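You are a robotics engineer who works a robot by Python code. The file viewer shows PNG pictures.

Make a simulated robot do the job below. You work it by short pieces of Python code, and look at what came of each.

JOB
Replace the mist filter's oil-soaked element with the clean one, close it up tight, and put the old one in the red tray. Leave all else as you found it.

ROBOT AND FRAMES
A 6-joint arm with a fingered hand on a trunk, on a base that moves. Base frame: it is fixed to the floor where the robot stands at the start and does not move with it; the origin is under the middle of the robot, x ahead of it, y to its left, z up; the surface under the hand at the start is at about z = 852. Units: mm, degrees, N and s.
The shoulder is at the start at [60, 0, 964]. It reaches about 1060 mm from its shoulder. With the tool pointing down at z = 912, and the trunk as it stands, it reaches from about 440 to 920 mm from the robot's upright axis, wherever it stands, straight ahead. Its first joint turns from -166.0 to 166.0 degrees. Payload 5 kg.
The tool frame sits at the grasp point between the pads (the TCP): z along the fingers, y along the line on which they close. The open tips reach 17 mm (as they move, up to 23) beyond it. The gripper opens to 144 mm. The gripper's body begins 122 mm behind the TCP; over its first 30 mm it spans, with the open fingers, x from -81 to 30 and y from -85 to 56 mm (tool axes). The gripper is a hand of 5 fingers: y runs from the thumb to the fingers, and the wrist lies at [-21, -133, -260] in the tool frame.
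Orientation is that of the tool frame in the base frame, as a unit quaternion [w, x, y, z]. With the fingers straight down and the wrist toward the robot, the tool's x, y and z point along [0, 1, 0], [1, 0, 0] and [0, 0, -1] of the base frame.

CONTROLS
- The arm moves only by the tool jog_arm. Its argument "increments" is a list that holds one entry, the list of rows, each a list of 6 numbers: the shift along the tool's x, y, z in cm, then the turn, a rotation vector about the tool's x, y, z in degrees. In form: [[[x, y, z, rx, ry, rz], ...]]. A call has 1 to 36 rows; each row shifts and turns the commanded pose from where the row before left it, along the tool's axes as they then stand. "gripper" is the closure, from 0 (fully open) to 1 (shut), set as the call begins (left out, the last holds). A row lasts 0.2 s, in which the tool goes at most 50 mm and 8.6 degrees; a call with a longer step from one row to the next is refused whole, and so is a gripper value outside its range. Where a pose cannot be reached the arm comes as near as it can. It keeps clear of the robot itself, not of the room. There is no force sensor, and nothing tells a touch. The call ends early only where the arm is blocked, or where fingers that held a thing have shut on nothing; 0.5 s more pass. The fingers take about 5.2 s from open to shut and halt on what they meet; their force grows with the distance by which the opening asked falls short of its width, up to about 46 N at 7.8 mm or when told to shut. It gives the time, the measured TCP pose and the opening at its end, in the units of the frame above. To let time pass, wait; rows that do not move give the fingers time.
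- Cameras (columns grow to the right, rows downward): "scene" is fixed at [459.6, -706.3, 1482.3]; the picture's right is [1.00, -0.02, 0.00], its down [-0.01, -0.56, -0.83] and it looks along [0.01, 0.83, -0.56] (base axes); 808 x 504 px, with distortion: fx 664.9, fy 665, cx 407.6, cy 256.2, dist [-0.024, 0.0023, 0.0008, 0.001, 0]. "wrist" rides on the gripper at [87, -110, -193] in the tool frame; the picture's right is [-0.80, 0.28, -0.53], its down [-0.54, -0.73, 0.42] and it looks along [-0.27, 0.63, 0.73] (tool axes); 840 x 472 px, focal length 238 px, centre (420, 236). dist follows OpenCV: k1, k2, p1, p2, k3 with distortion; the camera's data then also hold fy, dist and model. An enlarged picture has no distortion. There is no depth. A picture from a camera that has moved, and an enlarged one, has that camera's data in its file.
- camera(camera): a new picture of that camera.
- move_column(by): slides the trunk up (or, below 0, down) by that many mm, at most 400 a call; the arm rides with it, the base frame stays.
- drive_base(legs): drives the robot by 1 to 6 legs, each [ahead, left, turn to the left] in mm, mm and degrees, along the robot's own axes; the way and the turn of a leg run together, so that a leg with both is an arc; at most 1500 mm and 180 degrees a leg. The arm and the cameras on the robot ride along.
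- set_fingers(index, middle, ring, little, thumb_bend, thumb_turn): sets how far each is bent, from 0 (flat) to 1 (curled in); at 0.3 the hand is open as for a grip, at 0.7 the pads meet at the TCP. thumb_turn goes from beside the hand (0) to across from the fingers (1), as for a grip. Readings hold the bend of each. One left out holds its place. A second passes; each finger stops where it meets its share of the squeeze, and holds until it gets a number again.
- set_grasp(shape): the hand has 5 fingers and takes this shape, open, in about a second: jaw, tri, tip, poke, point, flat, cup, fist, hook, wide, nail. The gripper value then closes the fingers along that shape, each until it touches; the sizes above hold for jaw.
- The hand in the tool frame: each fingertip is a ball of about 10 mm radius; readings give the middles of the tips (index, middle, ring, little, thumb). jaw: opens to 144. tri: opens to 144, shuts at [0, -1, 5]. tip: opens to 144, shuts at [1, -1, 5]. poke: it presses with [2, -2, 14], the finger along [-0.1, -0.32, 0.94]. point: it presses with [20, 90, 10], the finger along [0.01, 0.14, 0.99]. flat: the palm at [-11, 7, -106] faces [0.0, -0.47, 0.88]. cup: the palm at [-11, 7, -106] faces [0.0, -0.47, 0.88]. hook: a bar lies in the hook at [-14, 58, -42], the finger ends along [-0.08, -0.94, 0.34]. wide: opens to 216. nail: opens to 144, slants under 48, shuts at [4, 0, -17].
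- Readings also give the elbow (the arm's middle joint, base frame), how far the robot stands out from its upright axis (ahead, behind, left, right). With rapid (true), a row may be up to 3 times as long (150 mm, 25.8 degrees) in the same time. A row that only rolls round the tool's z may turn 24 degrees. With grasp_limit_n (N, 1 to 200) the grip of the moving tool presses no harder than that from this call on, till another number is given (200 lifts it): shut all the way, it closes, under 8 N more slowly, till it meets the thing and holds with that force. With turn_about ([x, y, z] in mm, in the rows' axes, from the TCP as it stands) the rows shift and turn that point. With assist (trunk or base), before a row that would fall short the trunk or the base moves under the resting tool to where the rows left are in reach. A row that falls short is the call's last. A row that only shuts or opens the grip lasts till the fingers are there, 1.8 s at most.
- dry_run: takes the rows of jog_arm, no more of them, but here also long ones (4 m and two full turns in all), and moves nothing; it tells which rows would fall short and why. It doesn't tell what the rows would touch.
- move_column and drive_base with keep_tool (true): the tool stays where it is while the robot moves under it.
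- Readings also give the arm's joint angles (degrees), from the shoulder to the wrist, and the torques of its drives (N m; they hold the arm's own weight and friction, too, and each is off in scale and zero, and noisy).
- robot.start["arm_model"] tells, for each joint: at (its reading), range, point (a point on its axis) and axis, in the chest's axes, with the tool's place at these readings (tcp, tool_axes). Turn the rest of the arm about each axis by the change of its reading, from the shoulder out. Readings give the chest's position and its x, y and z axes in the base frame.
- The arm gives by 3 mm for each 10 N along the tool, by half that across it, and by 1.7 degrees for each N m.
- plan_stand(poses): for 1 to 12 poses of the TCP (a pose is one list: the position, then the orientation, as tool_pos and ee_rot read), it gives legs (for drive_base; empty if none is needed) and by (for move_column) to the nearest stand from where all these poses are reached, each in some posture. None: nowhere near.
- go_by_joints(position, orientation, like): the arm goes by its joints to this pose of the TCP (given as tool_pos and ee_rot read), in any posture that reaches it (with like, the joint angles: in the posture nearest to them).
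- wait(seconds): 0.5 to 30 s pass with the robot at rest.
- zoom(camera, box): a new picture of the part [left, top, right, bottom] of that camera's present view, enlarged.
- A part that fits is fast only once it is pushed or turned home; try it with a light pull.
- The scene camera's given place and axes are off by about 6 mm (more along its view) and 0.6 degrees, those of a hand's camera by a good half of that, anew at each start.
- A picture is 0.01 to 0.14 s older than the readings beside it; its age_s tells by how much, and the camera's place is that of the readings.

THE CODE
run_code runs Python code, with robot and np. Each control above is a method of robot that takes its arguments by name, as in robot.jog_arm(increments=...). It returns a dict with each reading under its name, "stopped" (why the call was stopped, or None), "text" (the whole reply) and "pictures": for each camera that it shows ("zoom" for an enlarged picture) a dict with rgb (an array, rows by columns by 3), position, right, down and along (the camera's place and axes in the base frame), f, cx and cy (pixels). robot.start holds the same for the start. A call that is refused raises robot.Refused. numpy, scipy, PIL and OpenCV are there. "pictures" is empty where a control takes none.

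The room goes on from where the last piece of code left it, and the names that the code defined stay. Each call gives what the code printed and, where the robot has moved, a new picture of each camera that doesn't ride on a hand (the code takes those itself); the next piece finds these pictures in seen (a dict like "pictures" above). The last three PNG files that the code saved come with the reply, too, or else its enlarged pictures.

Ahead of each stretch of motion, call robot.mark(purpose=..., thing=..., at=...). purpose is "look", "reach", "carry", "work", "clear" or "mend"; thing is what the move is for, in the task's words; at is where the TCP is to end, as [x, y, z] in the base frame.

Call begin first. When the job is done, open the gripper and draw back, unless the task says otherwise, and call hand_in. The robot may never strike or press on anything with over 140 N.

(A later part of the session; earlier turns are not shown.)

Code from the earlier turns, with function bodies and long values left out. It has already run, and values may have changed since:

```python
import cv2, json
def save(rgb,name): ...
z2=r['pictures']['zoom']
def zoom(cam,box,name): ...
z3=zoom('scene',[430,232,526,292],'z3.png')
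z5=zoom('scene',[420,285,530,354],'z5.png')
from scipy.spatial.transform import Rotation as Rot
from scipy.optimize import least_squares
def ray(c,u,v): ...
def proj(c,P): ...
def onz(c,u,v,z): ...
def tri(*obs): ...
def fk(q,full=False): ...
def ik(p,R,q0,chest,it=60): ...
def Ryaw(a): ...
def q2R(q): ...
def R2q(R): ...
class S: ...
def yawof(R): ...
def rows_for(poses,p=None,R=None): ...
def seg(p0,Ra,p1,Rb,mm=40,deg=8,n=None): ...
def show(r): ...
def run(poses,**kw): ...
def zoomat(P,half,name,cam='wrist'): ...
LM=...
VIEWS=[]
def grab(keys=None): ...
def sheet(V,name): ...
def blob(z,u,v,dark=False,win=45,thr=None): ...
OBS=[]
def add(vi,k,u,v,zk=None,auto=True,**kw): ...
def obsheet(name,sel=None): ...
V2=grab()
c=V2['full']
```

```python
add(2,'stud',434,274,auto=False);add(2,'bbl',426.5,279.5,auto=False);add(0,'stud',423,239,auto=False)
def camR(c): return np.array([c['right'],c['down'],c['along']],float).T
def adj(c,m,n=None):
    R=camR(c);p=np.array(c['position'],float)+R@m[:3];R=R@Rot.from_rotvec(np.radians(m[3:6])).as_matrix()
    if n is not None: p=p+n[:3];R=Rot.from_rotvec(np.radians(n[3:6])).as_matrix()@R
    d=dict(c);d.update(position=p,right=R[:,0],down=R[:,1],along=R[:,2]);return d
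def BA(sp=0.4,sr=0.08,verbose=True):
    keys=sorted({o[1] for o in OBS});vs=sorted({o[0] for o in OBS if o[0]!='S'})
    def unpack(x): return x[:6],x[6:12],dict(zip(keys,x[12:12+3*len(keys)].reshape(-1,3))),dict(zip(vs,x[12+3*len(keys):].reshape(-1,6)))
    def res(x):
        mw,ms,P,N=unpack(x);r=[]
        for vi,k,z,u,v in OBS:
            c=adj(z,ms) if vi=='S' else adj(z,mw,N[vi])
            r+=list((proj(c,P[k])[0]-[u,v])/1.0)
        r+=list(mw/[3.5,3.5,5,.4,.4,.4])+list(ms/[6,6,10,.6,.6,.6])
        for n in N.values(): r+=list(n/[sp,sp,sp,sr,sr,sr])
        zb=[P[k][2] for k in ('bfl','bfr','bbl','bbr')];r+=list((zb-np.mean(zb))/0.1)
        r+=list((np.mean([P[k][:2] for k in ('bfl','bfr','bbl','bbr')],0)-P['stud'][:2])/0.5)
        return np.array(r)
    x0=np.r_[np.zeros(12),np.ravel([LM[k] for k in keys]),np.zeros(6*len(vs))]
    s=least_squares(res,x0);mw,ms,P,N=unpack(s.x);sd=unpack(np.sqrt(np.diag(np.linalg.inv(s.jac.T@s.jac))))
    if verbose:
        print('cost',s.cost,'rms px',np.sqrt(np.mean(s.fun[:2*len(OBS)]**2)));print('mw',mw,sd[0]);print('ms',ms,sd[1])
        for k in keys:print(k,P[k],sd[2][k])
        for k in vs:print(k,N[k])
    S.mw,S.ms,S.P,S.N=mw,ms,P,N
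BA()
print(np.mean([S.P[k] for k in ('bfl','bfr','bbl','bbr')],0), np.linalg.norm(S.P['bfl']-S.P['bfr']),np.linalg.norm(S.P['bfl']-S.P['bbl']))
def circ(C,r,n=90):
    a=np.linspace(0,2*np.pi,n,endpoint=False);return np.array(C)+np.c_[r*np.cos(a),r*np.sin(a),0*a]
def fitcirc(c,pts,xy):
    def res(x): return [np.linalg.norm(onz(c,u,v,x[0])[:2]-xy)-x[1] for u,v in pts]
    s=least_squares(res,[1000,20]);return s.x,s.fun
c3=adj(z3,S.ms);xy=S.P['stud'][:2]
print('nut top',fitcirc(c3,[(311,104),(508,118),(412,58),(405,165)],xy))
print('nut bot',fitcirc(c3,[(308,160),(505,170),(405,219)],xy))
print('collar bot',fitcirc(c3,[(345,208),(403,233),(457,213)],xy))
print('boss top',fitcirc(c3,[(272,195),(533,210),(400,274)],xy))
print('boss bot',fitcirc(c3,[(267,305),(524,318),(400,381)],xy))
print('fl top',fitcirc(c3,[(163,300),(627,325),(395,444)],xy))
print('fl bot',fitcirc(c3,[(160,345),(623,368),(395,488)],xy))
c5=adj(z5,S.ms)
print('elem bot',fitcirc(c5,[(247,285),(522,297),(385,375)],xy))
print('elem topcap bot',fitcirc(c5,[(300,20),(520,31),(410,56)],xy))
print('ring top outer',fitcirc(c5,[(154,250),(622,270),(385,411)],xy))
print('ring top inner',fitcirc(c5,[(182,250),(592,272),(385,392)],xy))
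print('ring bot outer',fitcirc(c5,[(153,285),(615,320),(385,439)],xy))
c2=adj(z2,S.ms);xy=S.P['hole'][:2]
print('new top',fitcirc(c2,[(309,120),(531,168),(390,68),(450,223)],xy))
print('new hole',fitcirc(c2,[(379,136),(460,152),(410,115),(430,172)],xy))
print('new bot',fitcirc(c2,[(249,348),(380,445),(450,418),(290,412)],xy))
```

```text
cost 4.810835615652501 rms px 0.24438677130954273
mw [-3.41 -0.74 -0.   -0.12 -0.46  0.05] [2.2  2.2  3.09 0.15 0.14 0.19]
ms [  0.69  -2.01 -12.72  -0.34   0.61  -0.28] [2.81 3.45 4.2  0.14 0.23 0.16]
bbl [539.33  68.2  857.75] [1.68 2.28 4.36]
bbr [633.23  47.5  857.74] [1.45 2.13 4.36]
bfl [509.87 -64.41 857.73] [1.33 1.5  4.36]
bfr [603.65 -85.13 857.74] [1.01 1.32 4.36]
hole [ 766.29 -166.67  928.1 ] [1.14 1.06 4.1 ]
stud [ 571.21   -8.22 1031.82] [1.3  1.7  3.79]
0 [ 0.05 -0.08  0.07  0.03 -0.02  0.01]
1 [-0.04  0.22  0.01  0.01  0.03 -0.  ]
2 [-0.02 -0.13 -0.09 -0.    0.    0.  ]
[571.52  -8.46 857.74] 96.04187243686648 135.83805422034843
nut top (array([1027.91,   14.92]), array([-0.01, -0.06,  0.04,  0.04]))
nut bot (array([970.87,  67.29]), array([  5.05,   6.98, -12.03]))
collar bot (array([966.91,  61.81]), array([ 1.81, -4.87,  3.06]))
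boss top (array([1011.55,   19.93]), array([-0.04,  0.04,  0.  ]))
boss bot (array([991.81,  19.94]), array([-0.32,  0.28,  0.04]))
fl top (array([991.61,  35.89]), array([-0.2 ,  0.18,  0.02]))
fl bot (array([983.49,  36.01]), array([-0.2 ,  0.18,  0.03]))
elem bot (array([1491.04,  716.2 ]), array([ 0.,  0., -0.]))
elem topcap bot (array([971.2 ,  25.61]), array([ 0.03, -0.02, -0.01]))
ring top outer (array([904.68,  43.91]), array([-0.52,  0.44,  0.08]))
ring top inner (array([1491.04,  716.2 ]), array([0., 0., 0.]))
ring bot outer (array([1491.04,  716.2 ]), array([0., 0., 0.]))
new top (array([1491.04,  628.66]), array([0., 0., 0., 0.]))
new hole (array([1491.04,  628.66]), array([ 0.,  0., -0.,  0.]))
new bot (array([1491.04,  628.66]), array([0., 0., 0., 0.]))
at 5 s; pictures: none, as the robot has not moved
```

```python
def fitcirc(c,pts,xy,z0=None):
    if z0 is None:
        o,d=ray(c,*np.mean(pts[:2],0));t=(np.array(xy)-o[:2])@d[:2]/(d[:2]@d[:2]);z0=o[2]+t*d[2]
    def res(x): return [np.linalg.norm(onz(c,u,v,x[0])[:2]-xy)-x[1] for u,v in pts]
    s=least_squares(res,[z0,20]);return s.x,s.fun
xy=S.P['stud'][:2]
print('nut bot',fitcirc(c3,[(308,160),(505,170),(405,219)],xy))
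print('collar bot',fitcirc(c3,[(345,208),(457,213),(403,233)],xy))
print('elem bot',fitcirc(c5,[(247,285),(522,297),(385,375)],xy))
print('ring top inner',fitcirc(c5,[(182,250),(592,272),(385,392)],xy))
print('ring bot outer',fitcirc(c5,[(153,285),(615,320),(385,439)],xy))
xy=S.P['hole'][:2]
print('new top',fitcirc(c2,[(309,120),(531,168),(390,68),(450,223)],xy))
print('new hole',fitcirc(c2,[(379,136),(460,152),(410,115),(430,172)],xy))
print('new bot',fitcirc(c2,[(249,348),(450,418),(380,445),(290,412)],xy))
def sphere_outline(c,C,r,n=60):
    d=C-np.array(c['position']);L=np.linalg.norm(d);d/=L
    a=np.cross(d,[0.3,0.2,1]);a/=np.linalg.norm(a);b=np.cross(d,a);t=np.linspace(0,2*np.pi,n,endpoint=False)
    return proj(c,C+r*(np.outer(np.cos(t),a)+np.outer(np.sin(t),b)))
def dots(im,uv,col=(255,0,0)):
    for u,v in uv:
        if abs(u)<5000 and abs(v)<5000: cv2.circle(im,(int(round(u)),int(round(v))),1,col,-1)
def tipsW(r=None):
    r=r or S.last;return np.array(r['tool_pos'])+np.array(r['fingertips'])@q2R(r['ee_rot']).T
T=tipsW()
zw=zoomat((T[0]+T[1])/2,39,None);zt=zoomat(T[4],39,None);zs=zoomat((T[0]+T[1])/2,42,None,'scene')
for z,m,nm in ((zw,S.mw,'a.png'),(zt,S.mw,'b.png'),(zs,S.ms,'c.png')):
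    im=np.array(z['rgb']).copy();c=adj(z,m)
    for i in (0,1,4): dots(im,sphere_outline(c,T[i],10))
    save(im,nm)
TIPV=[(S.last,zw,zt,zs)]
```

```text
nut bot (array([1018.24,   14.99]), array([-0.21,  0.18,  0.02]))
collar bot (array([1011.56,    8.98]), array([ 0.24, -0.2 , -0.04]))
elem bot (array([897.71,  25.96]), array([-0.34,  0.29,  0.05]))
ring top inner (array([904.42,  38.45]), array([-0.35,  0.31,  0.04]))
ring bot outer (array([897.71,  43.65]), array([-0.27,  0.25,  0.02]))
new top (array([928.04,  26.02]), array([-0.06,  0.02,  0.01,  0.03]))
new hole (array([928.11,   9.54]), array([-0.14,  0.03,  0.03,  0.07]))
new bot (array([848.69,  26.26]), array([-0.36,  0.33,  0.18, -0.14]))
at 5 s; pictures: a.png, b.png, c.png
```

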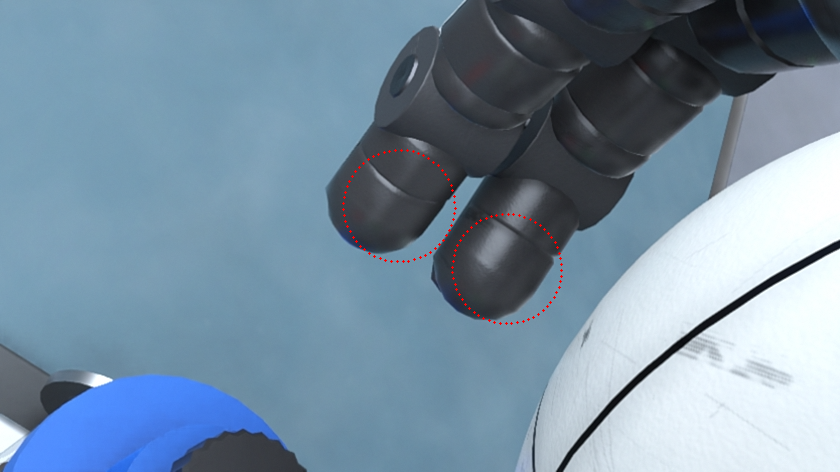

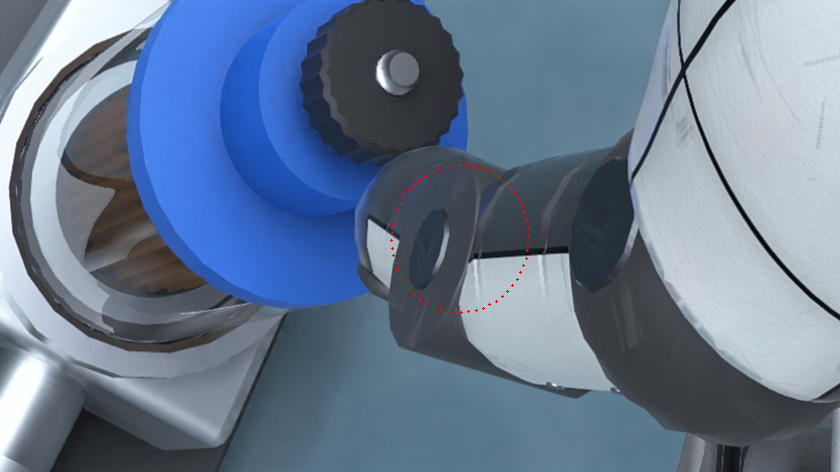

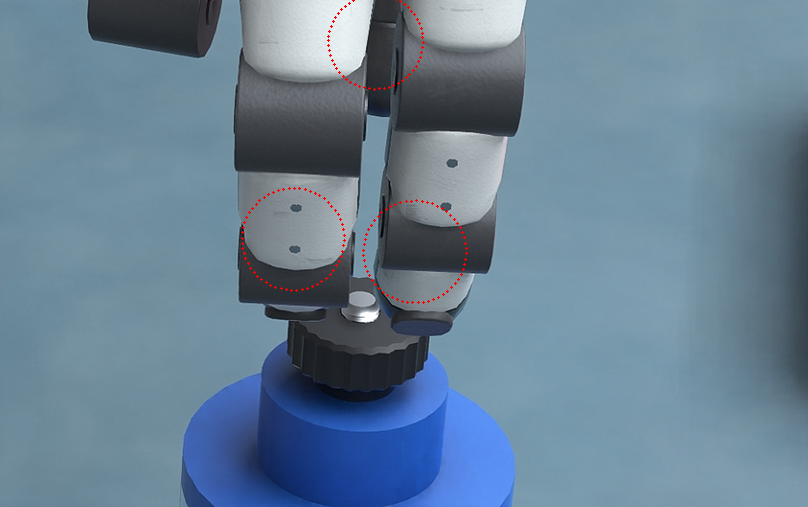

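```python
TOBS=[(2,zw,T[0],382,199),(2,zw,T[1],488,264)]
def BA(sp=0.4,sr=0.08,verbose=True):
    keys=sorted({o[1] for o in OBS});vs=sorted({o[0] for o in OBS if o[0]!='S'})
    def unpack(x): return x[:6],x[6:12],dict(zip(keys,x[12:12+3*len(keys)].reshape(-1,3))),dict(zip(vs,x[12+3*len(keys):].reshape(-1,6)))
    def res(x):
        mw,ms,P,N=unpack(x);r=[]
        for vi,k,z,u,v in OBS:
            c=adj(z,ms) if vi=='S' else adj(z,mw,N[vi])
            r+=list((proj(c,P[k])[0]-[u,v])/1.0)
        for vi,z,Tp,u,v in TOBS:
            c=adj(z,ms) if vi=='S' else adj(z,mw,N[vi])
            r+=list((proj(c,Tp)[0]-[u,v])/6.0)
        r+=list(mw/[3.5,3.5,5,.4,.4,.4])+list(ms/[6,6,10,.6,.6,.6])
        for n in N.values(): r+=list(n/[sp,sp,sp,sr,sr,sr])
        zb=[P[k][2] for k in ('bfl','bfr','bbl','bbr')];r+=list((zb-np.mean(zb))/0.1);r.append((np.mean(zb)-861)/2)
        r+=list((np.mean([P[k][:2] for k in ('bfl','bfr','bbl','bbr')],0)-P['stud'][:2])/0.5)
        return np.array(r)
    x0=np.r_[np.zeros(12),np.ravel([LM[k] for k in keys]),np.zeros(6*len(vs))]
    s=least_squares(res,x0);mw,ms,P,N=unpack(s.x);sd=unpack(np.sqrt(np.diag(np.linalg.inv(s.jac.T@s.jac))))
    if verbose:
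        print('cost',s.cost,'rms px',np.sqrt(np.mean(s.fun[:2*len(OBS)]**2)),'tips',6*s.fun[2*len(OBS):2*len(OBS)+2*len(TOBS)]);print('mw',mw,sd[0]);print('ms',ms,sd[1])
        for k in keys:print(k,P[k],sd[2][k])
        for k in vs:print(k,N[k])
    S.mw,S.ms,S.P,S.N=mw,ms,P,N
BA()
for r in [robot.start]+S.log:
    p,R=fk(r['joint angles']);C=np.array(r['chest axes']).T
    print(r['tool_pos'],C@p+r['chest position'],r['robot x, y, heading'])
```

```text
cost 7.208236006007622 rms px 0.26423473229569056 tips [2.48 5.1  2.81 2.3 ]
mw [-0.81 -0.49 -4.32 -0.03 -0.53 -0.07] [0.97 1.07 2.19 0.14 0.12 0.17]
ms [  0.74  -4.68 -18.02  -0.31   0.47  -0.38] [2.71 2.6  3.15 0.14 0.21 0.15]
bbl [537.44  70.05 859.86] [1.2  1.48 1.23]
bbr [631.95  49.52 859.86] [1.22 1.28 1.24]
bfl [508.24 -63.4  859.85] [0.81 1.1  1.23]
bfr [602.58 -83.96 859.85] [0.79 0.86 1.23]
hole [ 766.35 -165.47  930.59] [1.   0.74 1.29]
stud [ 569.74   -6.75 1034.84] [0.94 1.09 1.29]
0 [-0.03  0.    0.04  0.04 -0.    0.03]
1 [ 0.09  0.24  0.06  0.02  0.01 -0.  ]
2 [-0.23 -0.1  -0.08 -0.    0.03 -0.02]
[381.1, -337.2, 1085.8] [ 380.33 -337.96 1085.72] [-1.9, -0.1, 0.2]
[380.9, -337.2, 1086.0] [ 379.91 -337.89 1085.7 ] [-1.9, -0.1, 0.2]
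[471.5, -180.0, 1098.8] [ 470.35 -179.61 1098.23] [-1.9, -0.1, 0.2]
[568.4, -12.2, 1078.9] [ 567.8   -12.62 1077.59] [-1.9, -0.1, 0.2]
at 5 s; pictures: none, as the robot has not moved
```

```python
AXY=np.array([570.0,-7.2])
NUT_T=np.array([0.2,1.0,0])
def nutpose(yaw,z,off=None,xy=None):
    R=Ryaw(yaw);off=NUT_T if off is None else np.array(off);xy=AXY if xy is None else np.array(xy)
    return (np.r_[xy,z]-R@off,R)
S.p=S.p+np.array([0.4,1.2,0.7])
robot.mark(purpose='reach',thing='knurled nut of the mist filter',at=[570,-6,1032])
r=run(seg(S.p,S.R,*nutpose(-100,1032),mm=16),gripper=0.68)
def look(P,half=45,hs=45):
    a=zoomat(P,half,'a.png');b=zoomat(P,hs,'b.png','scene');return a,b
LM.update({k:v for k,v in S.P.items()})
V3=grab();sheet(V3,'v1.png')
a,b=look([570,-7,1026])
print(proj(adj(a,S.mw),S.P['stud']))
```

```text
t 6.6 stop None pos [569.8, -6.8, 1032.5] yaw -99.9 err [-0.2 -0.6  0.5] [ 0.1  -0.12  0.13] w 45.7
  tips [[12.7, 33.3, 4.8], [-11.4, 33.2, 4.5], [-34.6, -9.7, -78.8], [-51.8, -11.3, -88.1], [0.3, -33.5, 4.7]] bend [0.58, 0.57, 0.95, 0.96, 0.58, 1.0]
  q [-13.9, 12.3, 0.0, 84.2, -75.9, 122.2, 71.1] tau [0.83, -25.84, 0.63, -17.17, -1.76, -0.34, -0.11] chest [0.2, 0.2, 963.0]
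[[462.96 224.35]]
at 7 s; pictures: scene, v1.png, a.png, b.png
```

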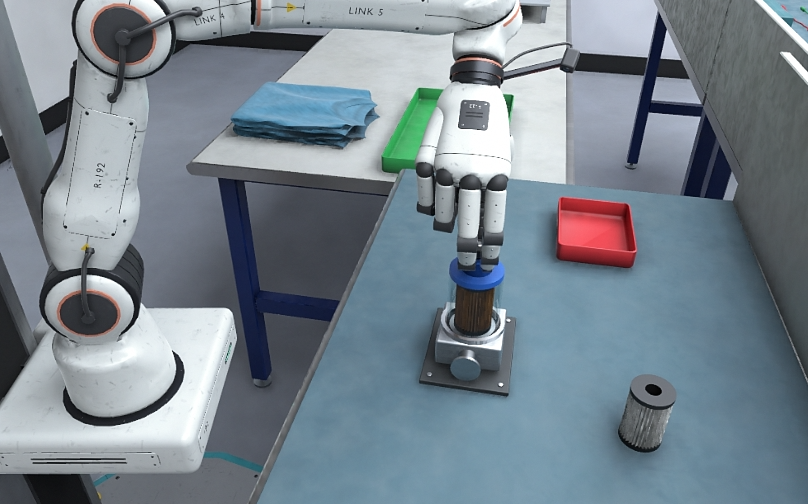

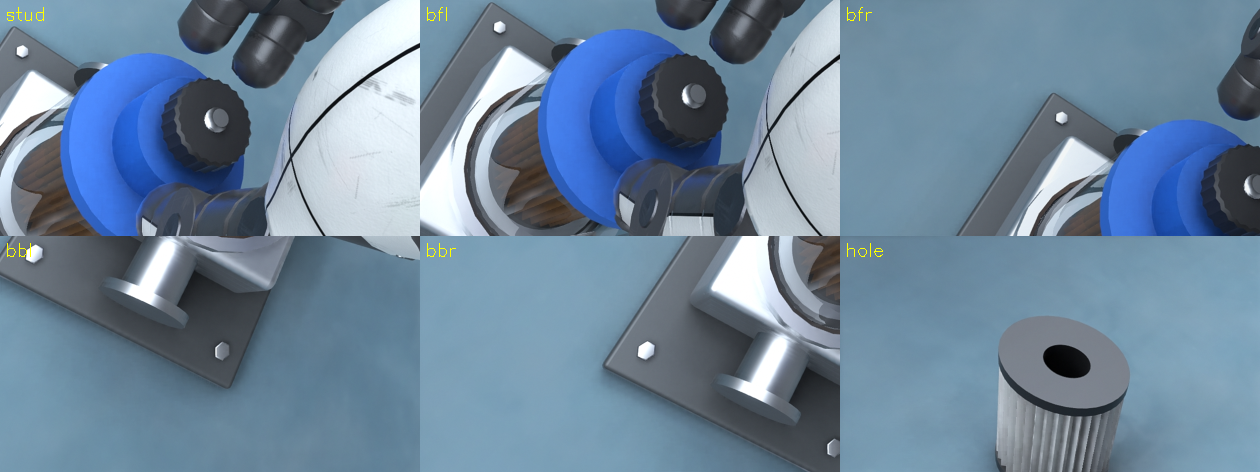

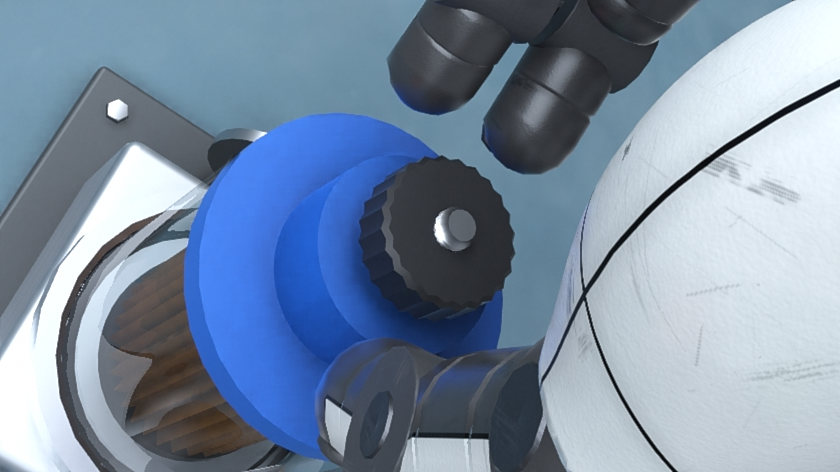

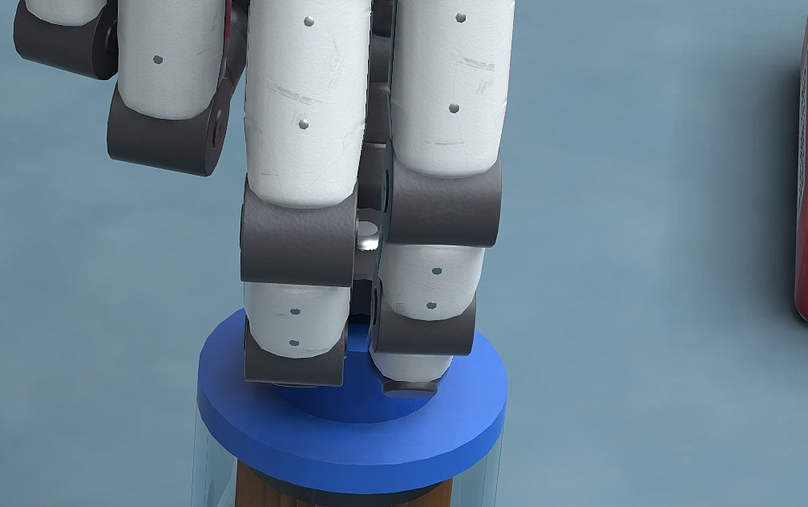

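```python
r=run([nutpose(-100,1030.6)]*4,gripper=1.0,grasp_limit_n=35)
a,b=look([570,-7,1026])
print(tipsW()[[0,1,4]]-np.r_[AXY,1026])
```

```text
t 7.9 stop None pos [569.0, -6.6, 1030.3] yaw -99.9 err [-1.  -0.4 -0.3] [0.   0.   0.13] w 21.5
  tips [[12.0, 16.7, 6.3], [-12.4, 20.6, 6.4], [-34.1, -10.1, -80.1], [-52.0, -10.7, -89.5], [-0.1, -24.1, 3.5]] bend [0.66, 0.64, 0.96, 0.97, 0.63, 1.0]
  q [-13.9, 12.4, 0.0, 84.3, -75.8, 122.0, 71.3] tau [0.5, -25.56, 0.73, -16.87, -1.49, -0.09, -0.13] chest [0.2, 0.1, 963.0]
[[  7.96 -17.91  -2.  ]
 [-16.75 -17.57  -2.1 ]
 [  3.03  24.36   0.8 ]]
at 8 s; pictures: scene, a.png, b.png
```

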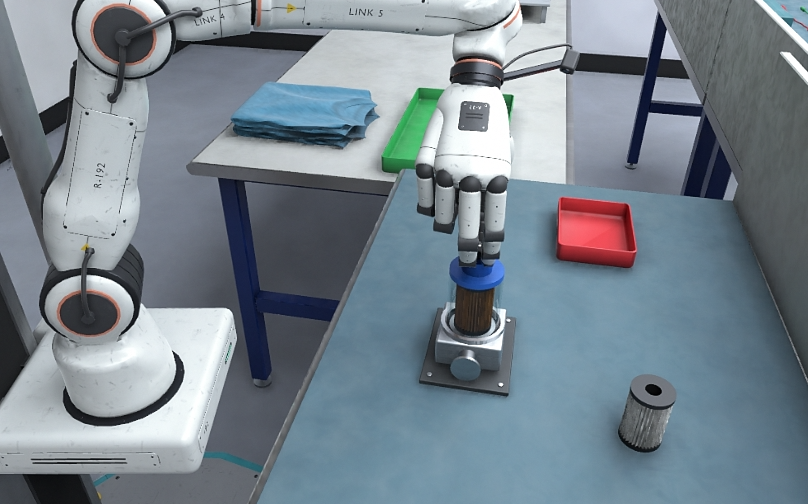

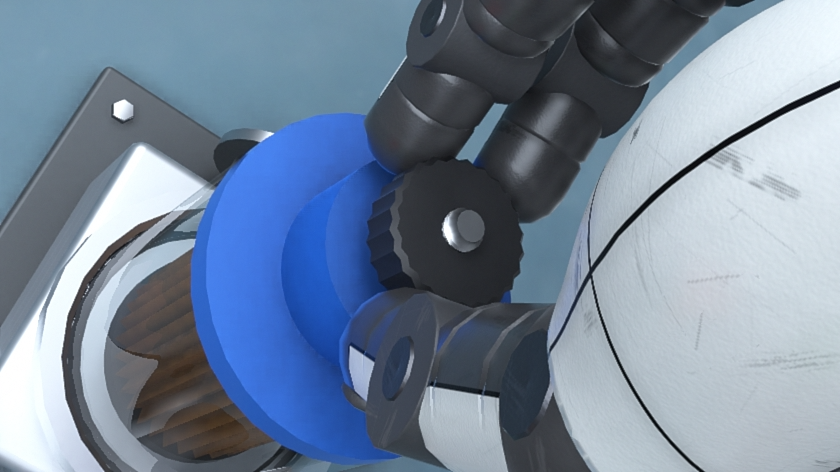

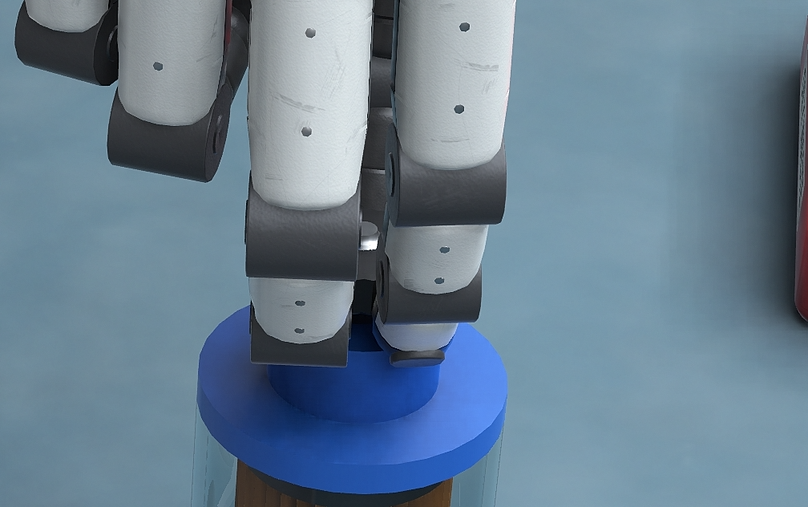

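```python
A0=(a,b)
robot.mark(purpose='work',thing='unscrew the knurled nut',at=[570,-7,1031])
def turn(y0,y1,za,zb,step=8.4,off=None):
    n=int(np.ceil(abs(y1-y0)/step-1e-6));return [nutpose(y0+(y1-y0)*k/n,za+(zb-za)*k/n,off) for k in range(1,n+1)]
print(robot.dry_run(increments=[rows_for(turn(-100,95,1030.6,1031.8))])['text'])
r=run(turn(-100,0,1030.6,1031.3))
V4=grab();sheet(V4,'v1.png')
a,b=look([570,-7,1026])
print(tipsW()[[0,1,4]]-np.r_[AXY,1026])
```

```text
every row is in reach
fingertips at the last pose, as now bent (base frame): [[555.0, 7.0, 1026.0], [579.0, 13.0, 1026.0], [605.0, -16.0, 1112.0], [622.0, -15.0, 1121.0], [571.0, -33.0, 1028.0]]
t 10.8 stop None pos [568.6, -8.0, 1030.8] yaw 0.0 err [-0.4 -0.6 -0.5] [-0.32 -0.65  0.  ] w 17.6
  tips [[14.8, 17.3, 5.6], [-13.7, 20.1, 5.9], [-35.5, -6.3, -92.7], [-51.9, -8.3, -100.4], [-1.0, -20.8, 4.7]] bend [0.65, 0.64, 1.0, 1.0, 0.64, 1.0]
  q [4.4, -12.6, 0.0, 111.9, -9.5, 50.2, -19.5] tau [3.58, -18.72, 0.84, -20.91, -0.27, -1.55, -0.19] chest [-0.2, 0.2, 963.0]
[[ 15.96  13.97  -0.69]
 [ 18.77 -14.53  -0.79]
 [-22.15  -1.83  -0.13]]
at 11 s; pictures: scene, v1.png, a.png, b.png
```

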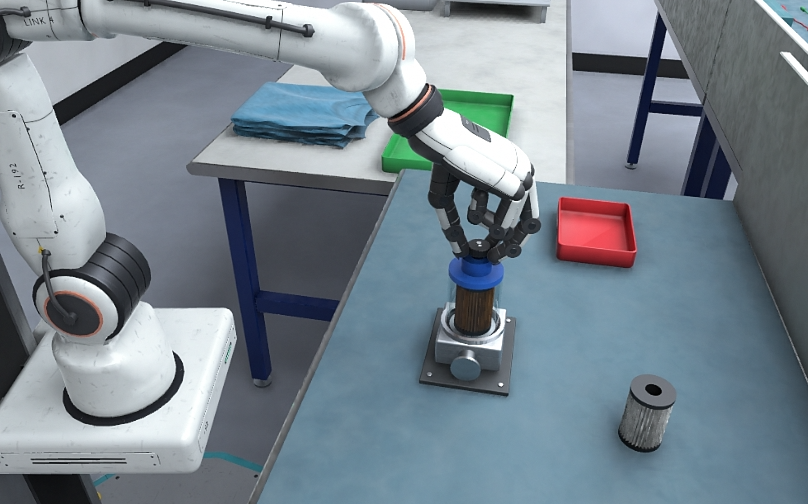

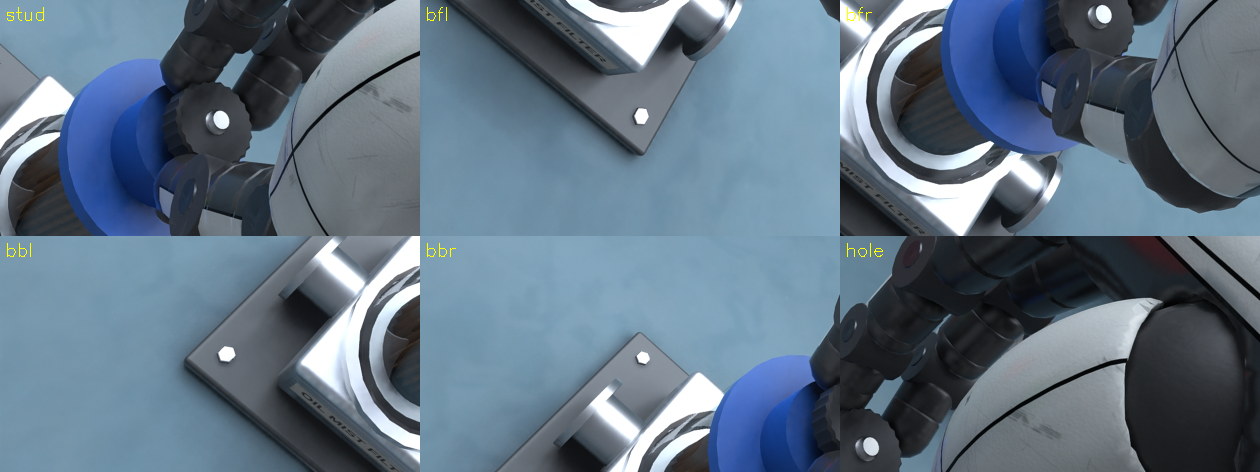

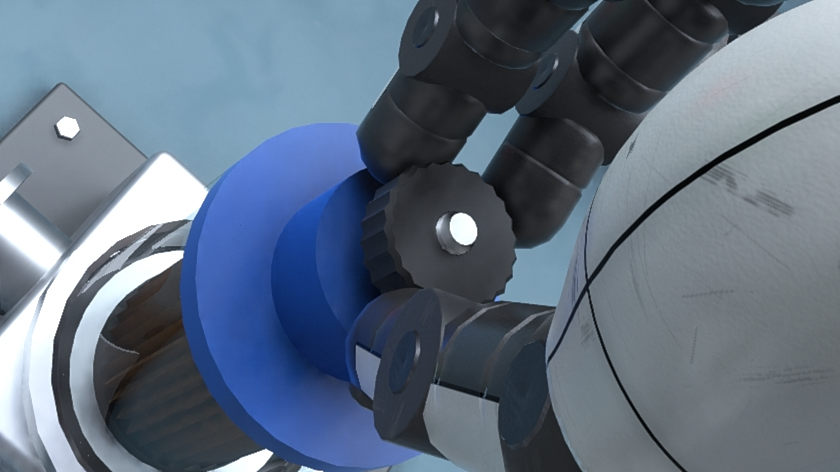

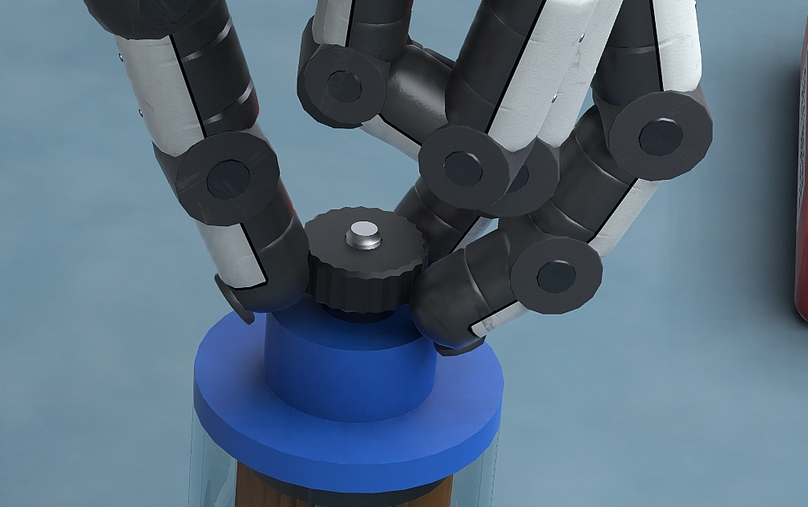

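```python
zn=zoom('scene',[430,232,526,292],'b.png')
def cmp(za,zb,box,name,s=3):
    l,t,r_,b_=box
    save(np.hstack([cv2.resize(np.array(z['rgb'])[t:b_,l:r_],None,fx=s,fy=s,interpolation=cv2.INTER_CUBIC) for z in (za,zb)]),name)
cmp(z3,zn,(290,40,530,260),'c.png',2.5)
add(3,'stud',440,236,auto=False);add(3,'bfr',444,236,win=22,thr=170);add(3,'bbl',446,230,auto=False);add(3,'bbr',452,229,win=28,thr=190);add(3,'hole',454,250,dark=True,win=60)
add(4,'stud',443,239,thr=225);add(4,'bfl',443,233,win=26,thr=200);add(4,'bbl',453,237,win=26,thr=200);add(4,'bbr',446,244,win=22,thr=200)
obsheet('o.png',[3,4]);BA()
```

```text
b.png {'position': [459.6, -706.3, 1482.3], 'right': [0.9999, -0.0161, 0.0], 'down': [-0.0089, -0.5561, -0.8311], 'along': [0.0134, 0.8309, -0.5562], 'f': 5594.7, 'cx': -188.7, 'cy': 204.5, 'age_s': 0.043} (507, 808, 3)
cost 11.028498366162669 rms px 0.3742856545985797 tips [3.54 7.11 4.23 4.58]
mw [-0.66 -0.96 -3.23 -0.06 -0.58 -0.12] [0.71 0.72 1.05 0.09 0.09 0.09]
ms [  1.85  -4.22 -16.81  -0.32   0.42  -0.4 ] [2.12 2.17 2.02 0.13 0.15 0.1 ]
bbl [537.5   69.47 859.9 ] [0.57 0.61 1.1 ]
bbr [631.87  48.97 859.87] [0.58 0.57 1.1 ]
bfl [508.54 -63.78 859.86] [0.45 0.48 1.09]
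bfr [602.73 -84.28 859.88] [0.44 0.45 1.1 ]
hole [ 766.26 -165.53  930.47] [0.6  0.55 1.11]
stud [ 569.89   -7.29 1034.59] [0.45 0.41 1.04]
0 [-0.01 -0.06  0.05  0.04 -0.02  0.03]
1 [-0.02  0.36  0.01  0.03  0.    0.01]
2 [-0.16  0.04 -0.15 -0.    0.02 -0.01]
3 [-0.14 -0.21 -0.1   0.01 -0.01 -0.04]
4 [ 0.05  0.11  0.2  -0.02  0.    0.02]
at 11 s; pictures: b.png, c.png, o.png
```

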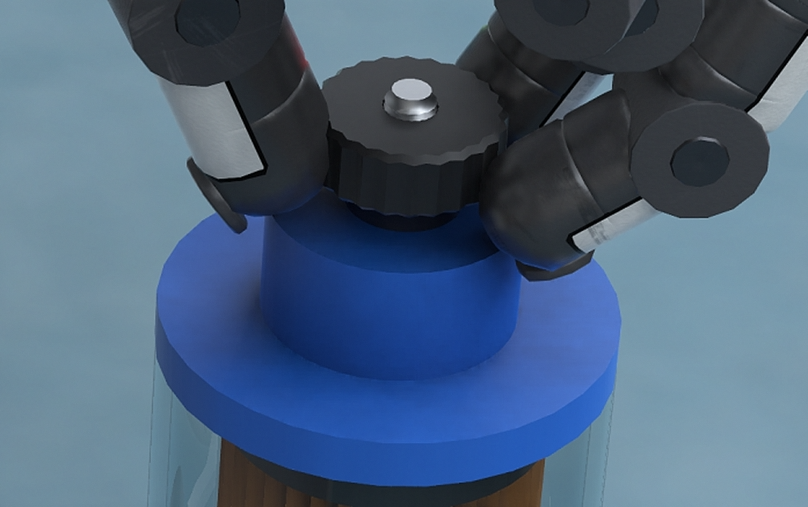

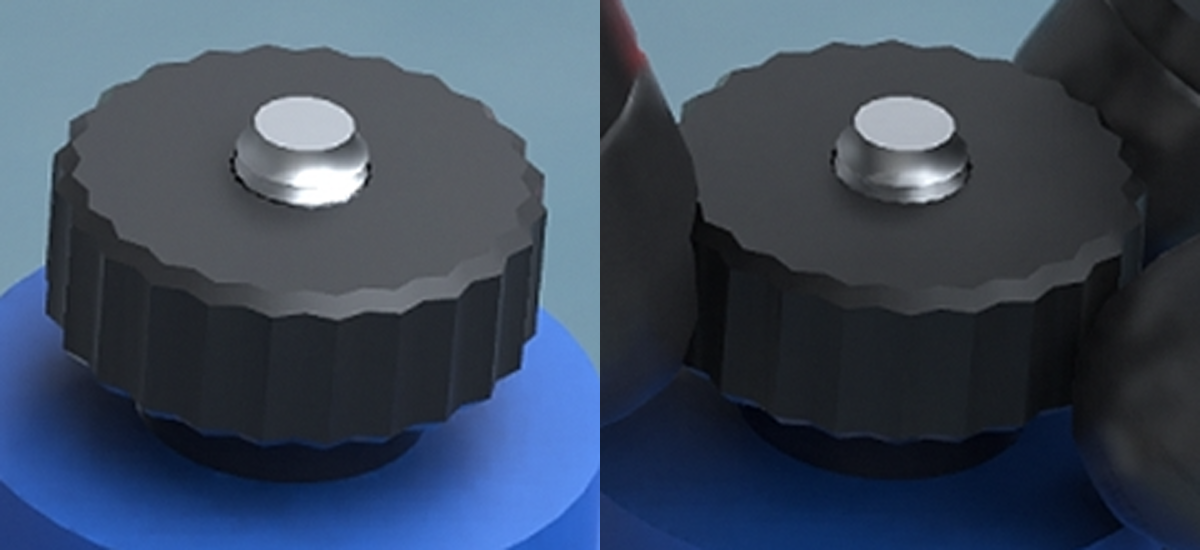

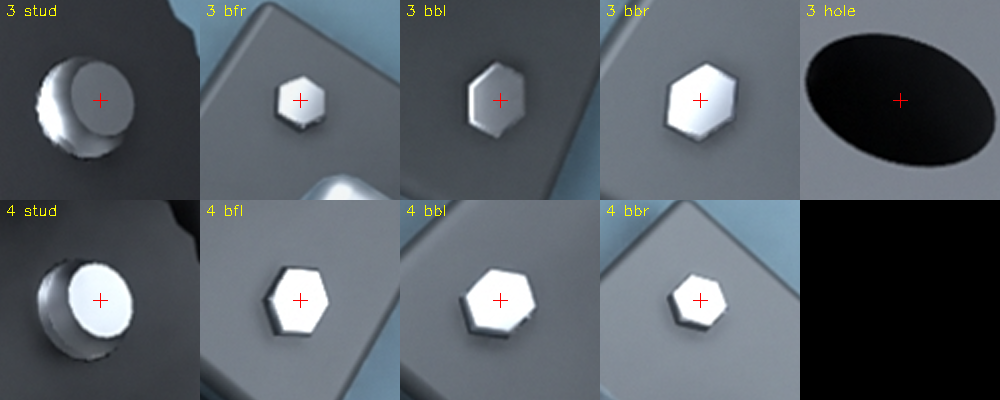

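```python
AXY=np.array([569.9,-7.3])
r=run(turn(0,100,1031.3,1032.6),grasp_limit_n=18)
V5=grab();sheet(V5,'v1.png')
zn=zoom('scene',[430,232,526,292],'b.png');a=zoomat([570,-7,1026],45,'a.png')
print(tipsW()[[0,1,4]]-np.r_[AXY,1026]);print(r['text'])
```

```text
t 13.6 stop None pos [568.8, -7.0, 1032.7] yaw 99.9 err [-1.5  1.3  0.1] [ 0.52 -0.65 -0.13] w 19.3
  tips [[13.3, 18.3, 5.7], [-12.4, 22.6, 6.1], [-35.5, -6.3, -92.7], [-51.9, -8.3, -100.4], [-2.0, -21.8, 3.8]] bend [0.65, 0.63, 1.0, 1.0, 0.64, 1.0]
  q [14.2, 19.3, 0.0, 75.1, -9.0, 124.7, -156.2] tau [3.74, -30.12, 0.76, -18.01, 0.89, 1.16, 0.01] chest [0.6, 0.1, 963.0]
b.png {'position': [459.6, -706.3, 1482.3], 'right': [0.9999, -0.0161, 0.0], 'down': [-0.0089, -0.5561, -0.8311], 'along': [0.0134, 0.8309, -0.5562], 'f': 5594.7, 'cx': -188.7, 'cy': 204.5, 'age_s': 0.033} (507, 808, 3)
[[-17.28  16.1    0.96]
 [  7.31  24.74   0.91]
 [  4.65 -20.8    2.77]]
time: 13.6
tool_pos: [568.8, -7.0, 1032.7]
ee_rot: [0.006, -0.086, 0.996, 0.004]
grip_width: 19.3
shape: tri
bend: [0.65, 0.63, 1.0, 1.0, 0.64, 1.0]
fingertips: [[13.3, 18.3, 5.7], [-12.4, 22.6, 6.1], [-35.5, -6.3, -92.7], [-51.9, -8.3, -100.4], [-2.0, -21.8, 3.8]]
joint angles: [14.2, 19.3, 0.0, 75.1, -9.0, 124.7, -156.2]
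joint torques: [3.74, -30.12, 0.76, -18.01, 0.89, 1.16, 0.01]
elbow: [209.1, -39.3, 1285.1]
joints allow a turn about the tool's z of: [230.0, -10.0]
trunk travel left (down, up): [-373.0, 217.0]
robot x, y, heading: [-1.9, -0.1, 0.2]
stands out: [678.0, 319.0, 319.0, 319.0]
chest position: [0.6, 0.1, 963.0]
chest axes: [[1.0, -0.0001, -0.0013], [0.0001, 1.0, -0.0005], [0.0013, 0.0005, 1.0]]
at 14 s; pictures: scene, v1.png, b.png, a.png
```

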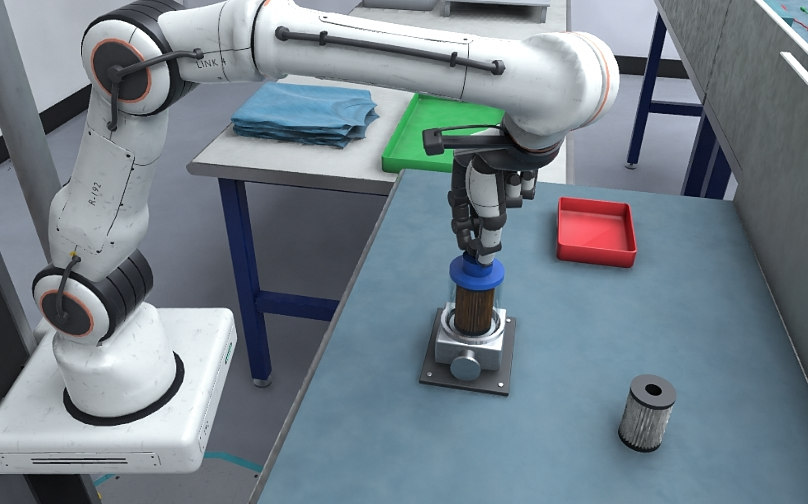

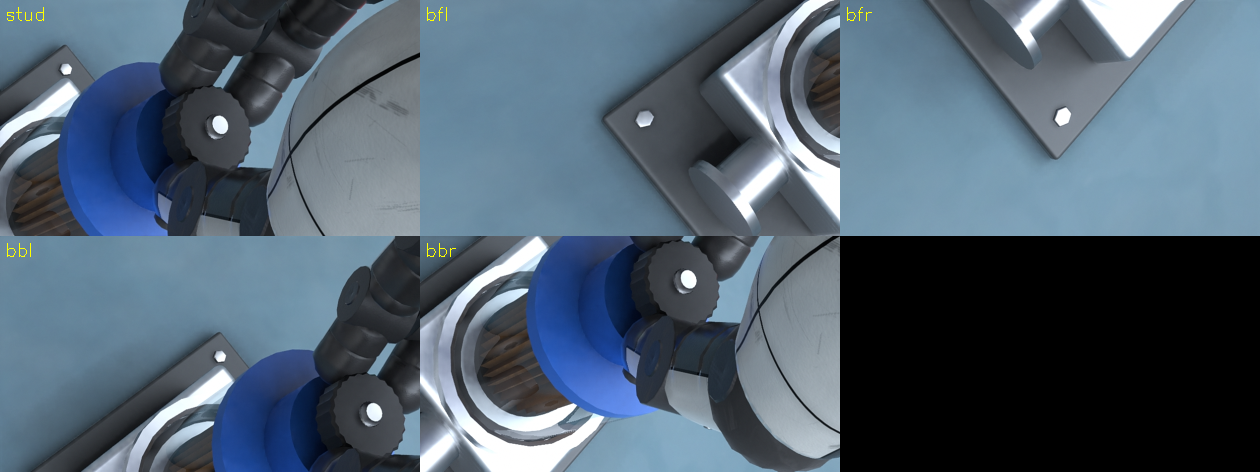

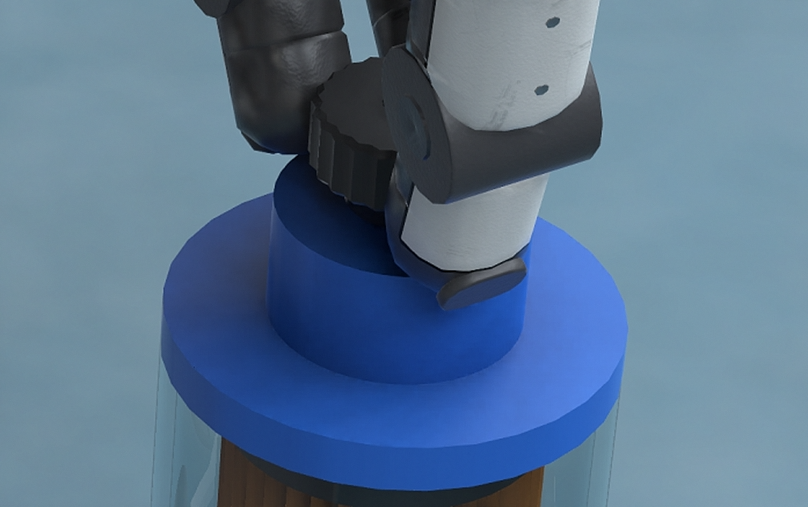

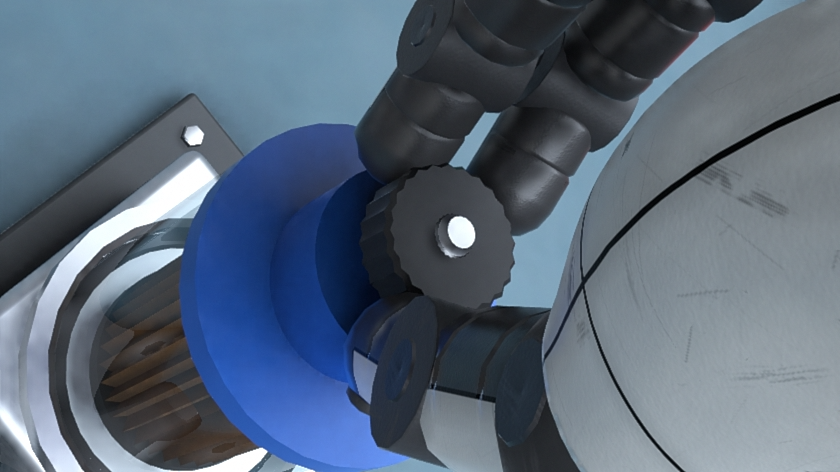

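```python
cmp(z3,zn,(290,40,450,240),'c.png',3.5)
add(5,'stud',440,249,thr=225);add(5,'bfl',449,238,win=26,thr=150);add(5,'bfr',446,233,win=26,thr=190);add(5,'bbl',440,240,win=22,thr=200)
obsheet('o.png',[5]);BA()
ims=[np.array(V['z']['stud']['rgb'])[110:370,280:560] for V in (V3,V4,V5)]
save(cv2.resize(np.hstack(ims),None,fx=1.7,fy=1.7,interpolation=cv2.INTER_CUBIC),'a.png')
```

```text
cost 12.7107517573391 rms px 0.37876807395220496 tips [4.35 8.35 5.22 5.85]
mw [-0.7  -1.3  -2.79 -0.08 -0.57 -0.12] [0.66 0.56 0.94 0.07 0.08 0.08]
ms [  2.02  -4.06 -16.27  -0.32   0.43  -0.37] [2.08 2.14 1.95 0.13 0.14 0.09]
bbl [537.74  69.2  859.99] [0.4  0.43 1.07]
bbr [632.01  48.67 859.94] [0.43 0.43 1.07]
bfl [508.72 -64.01 859.94] [0.32 0.33 1.07]
bfr [602.81 -84.45 859.94] [0.35 0.33 1.07]
hole [ 766.21 -165.71  930.43] [0.57 0.52 1.08]
stud [ 570.11   -7.55 1034.55] [0.29 0.29 1.01]
0 [-0.01 -0.08  0.08  0.05 -0.02  0.02]
1 [-0.03  0.4   0.02  0.03  0.01  0.01]
2 [-0.09  0.06 -0.2  -0.    0.01 -0.02]
3 [-0.06 -0.2  -0.13  0.01 -0.01 -0.04]
4 [-0.04 -0.08  0.26 -0.04  0.   -0.  ]
5 [-0.1   0.18 -0.01  0.01 -0.01  0.03]
at 14 s; pictures: c.png, o.png, a.png
```

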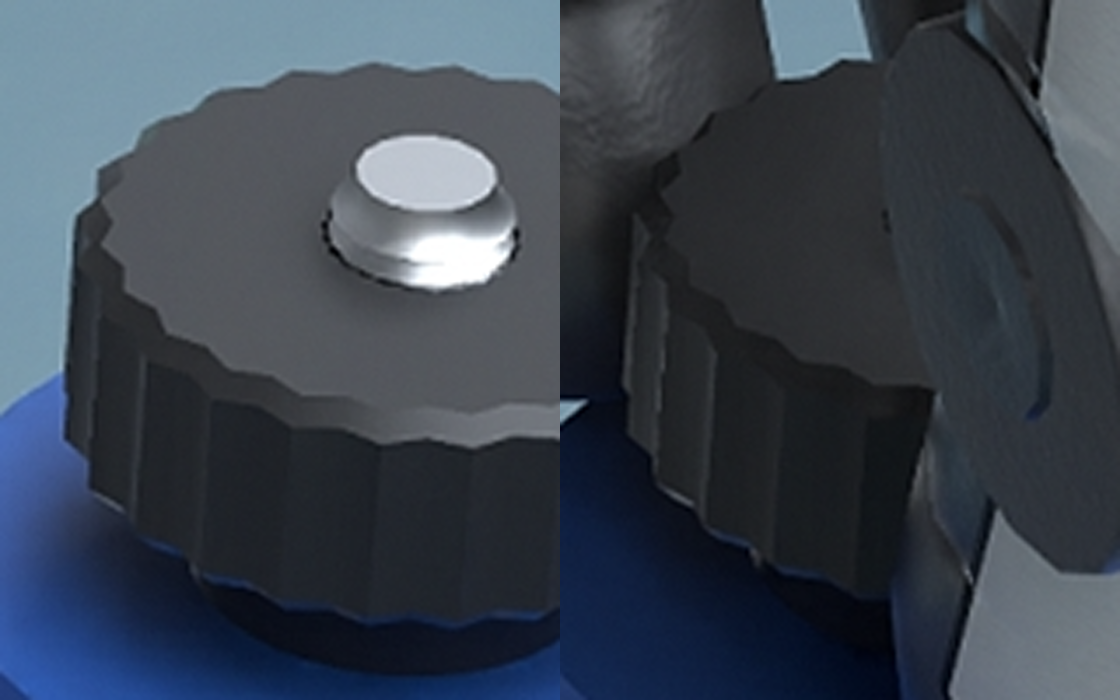

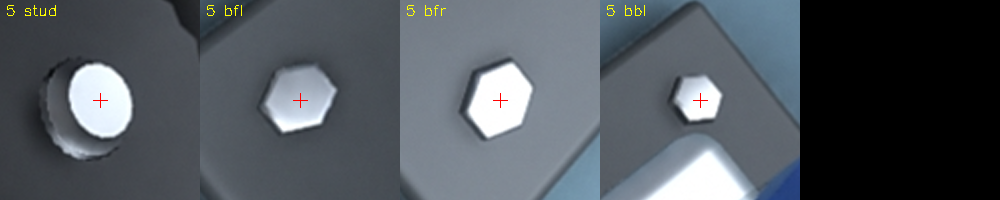

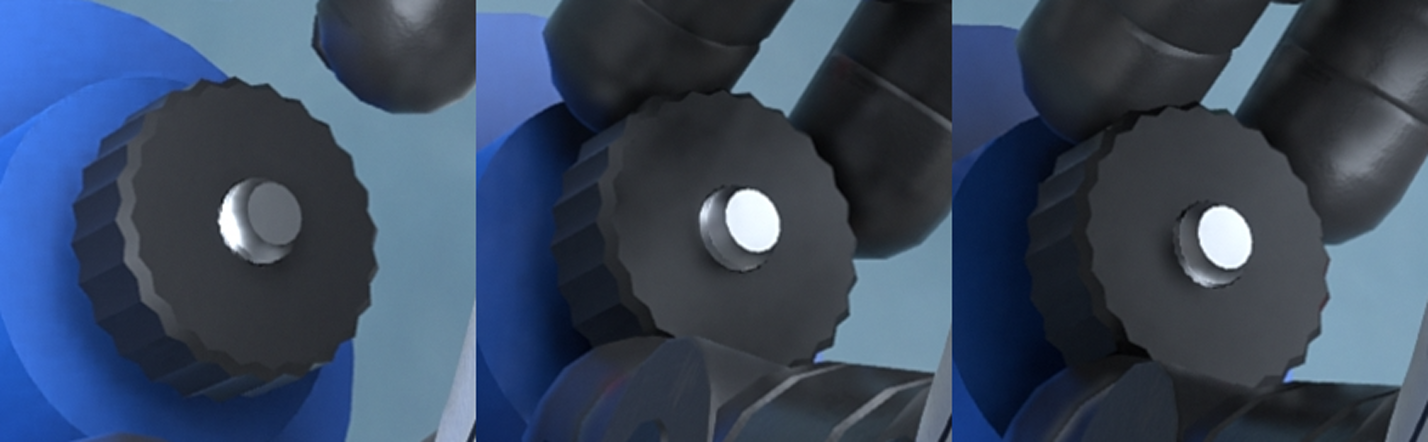

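```python
AXY=np.array([570.1,-7.5]);NUT_T=np.zeros(3)
S.p=S.p+[-0.8,0.1,0]
S.turned=200.;S.yaw=100.
def prof(total,vmax,ramp):
    # per-row steps, eased at both ends
    rest=abs(total)-2*sum(ramp);n=int(np.ceil(rest/vmax));return np.sign(total)*np.array(list(ramp)+[rest/n]*n+list(ramp)[::-1])
def roll_poses(y0,y1,vmax,ramp,dz_first=0,dz_last=(0,),z0=None):
    st=prof(y1-y0,vmax,ramp);z=z0;y=y0;out=[]
    for i,s in enumerate(st):
        y+=s
        if i==0:z+=dz_first
        k=i-(len(st)-len(dz_last))
        if k>=0:z+=dz_last[k]
        out.append(nutpose(y,z))
    return out
def rows_for(poses,p=None,R=None):
    p=S.p.copy() if p is None else p;R=S.R.copy() if R is None else R;rows=[]
    for pn,Rn in poses:
        rows.append([round(float(v),5)+0.0 for v in np.r_[R.T@(np.array(pn)-p)/10,np.degrees(Rot.from_matrix(R.T@Rn).as_rotvec())]]);p=np.array(pn,float);R=Rn
    return rows
ZG=1031.3
NZ=[]
def unscrew_stroke(y0=-116,y1=100):
    z=ZG+S.turned/360*1.25
    robot.mark(purpose='reach',thing='knurled nut, fresh grip for the next turn',at=[570,-7.5,round(z,1)])
    r=run([(S.p,S.R)]+roll_poses(S.yaw,y0,23,(8,15),z0=z),gripper=0.69)
    if r['stopped']:return r
    robot.mark(purpose='work',thing='unscrew the knurled nut',at=[570,-7.5,round(z+2.7,1)])
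    r=run([(S.p,S.R)]+roll_poses(y0,y1,15,(5,8.4,12),dz_first=0.4,dz_last=(1.2,1.1),z0=z),gripper=1.0,grasp_limit_n=18)
    S.yaw=y1;S.turned+=y1-y0
    zn=robot.zoom(camera='scene',box=[430,232,526,292])['pictures']['zoom'];NZ.append((S.turned,zn));print('turned',S.turned,'expected px',S.turned/360*1.25*5.7)
    return r
r=unscrew_stroke()
cmp(z3,NZ[-1][1],(290,20,450,240),'c.png',3);a=zoomat([570,-7,1026],45,'a.png')
```

```text
t 18.4 stop None pos [569.3, -8.9, 1033.4] yaw -116.1 err [-0.8 -1.4  1.4] [-0.22  0.05 -0.13] w 44.2
  tips [[13.2, 32.6, 6.3], [-11.9, 34.0, 6.6], [-36.2, -10.2, -77.6], [-51.6, -12.4, -87.6], [-0.1, -33.8, 3.7]] bend [0.57, 0.58, 0.95, 0.96, 0.58, 1.0]
  q [-12.4, 18.5, 0.0, 75.9, -82.7, 138.6, 72.0] tau [1.25, -26.76, 0.66, -16.18, -1.52, -0.33, -0.11] chest [0.3, 0.2, 963.0]
t 23.7 stop None pos [569.2, -7.4, 1034.1] yaw 100.2 err [-0.9  0.1 -0.6] [0.11 0.01 0.21] w 19.1
  tips [[12.3, 18.5, 6.0], [-12.3, 19.6, 4.8], [-36.3, -6.5, -93.4], [-52.2, -7.8, -99.2], [0.1, -22.1, 4.1]] bend [0.65, 0.65, 1.0, 1.0, 0.64, 1.0]
  q [13.8, 19.8, 0.0, 74.1, -10.2, 125.9, -156.1] tau [1.82, -30.49, 0.64, -20.51, 2.22, 0.81, -0.47] chest [0.1, -0.1, 963.0]
turned 416.0 expected px 8.233333333333333
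at 24 s; pictures: scene, c.png, a.png
```

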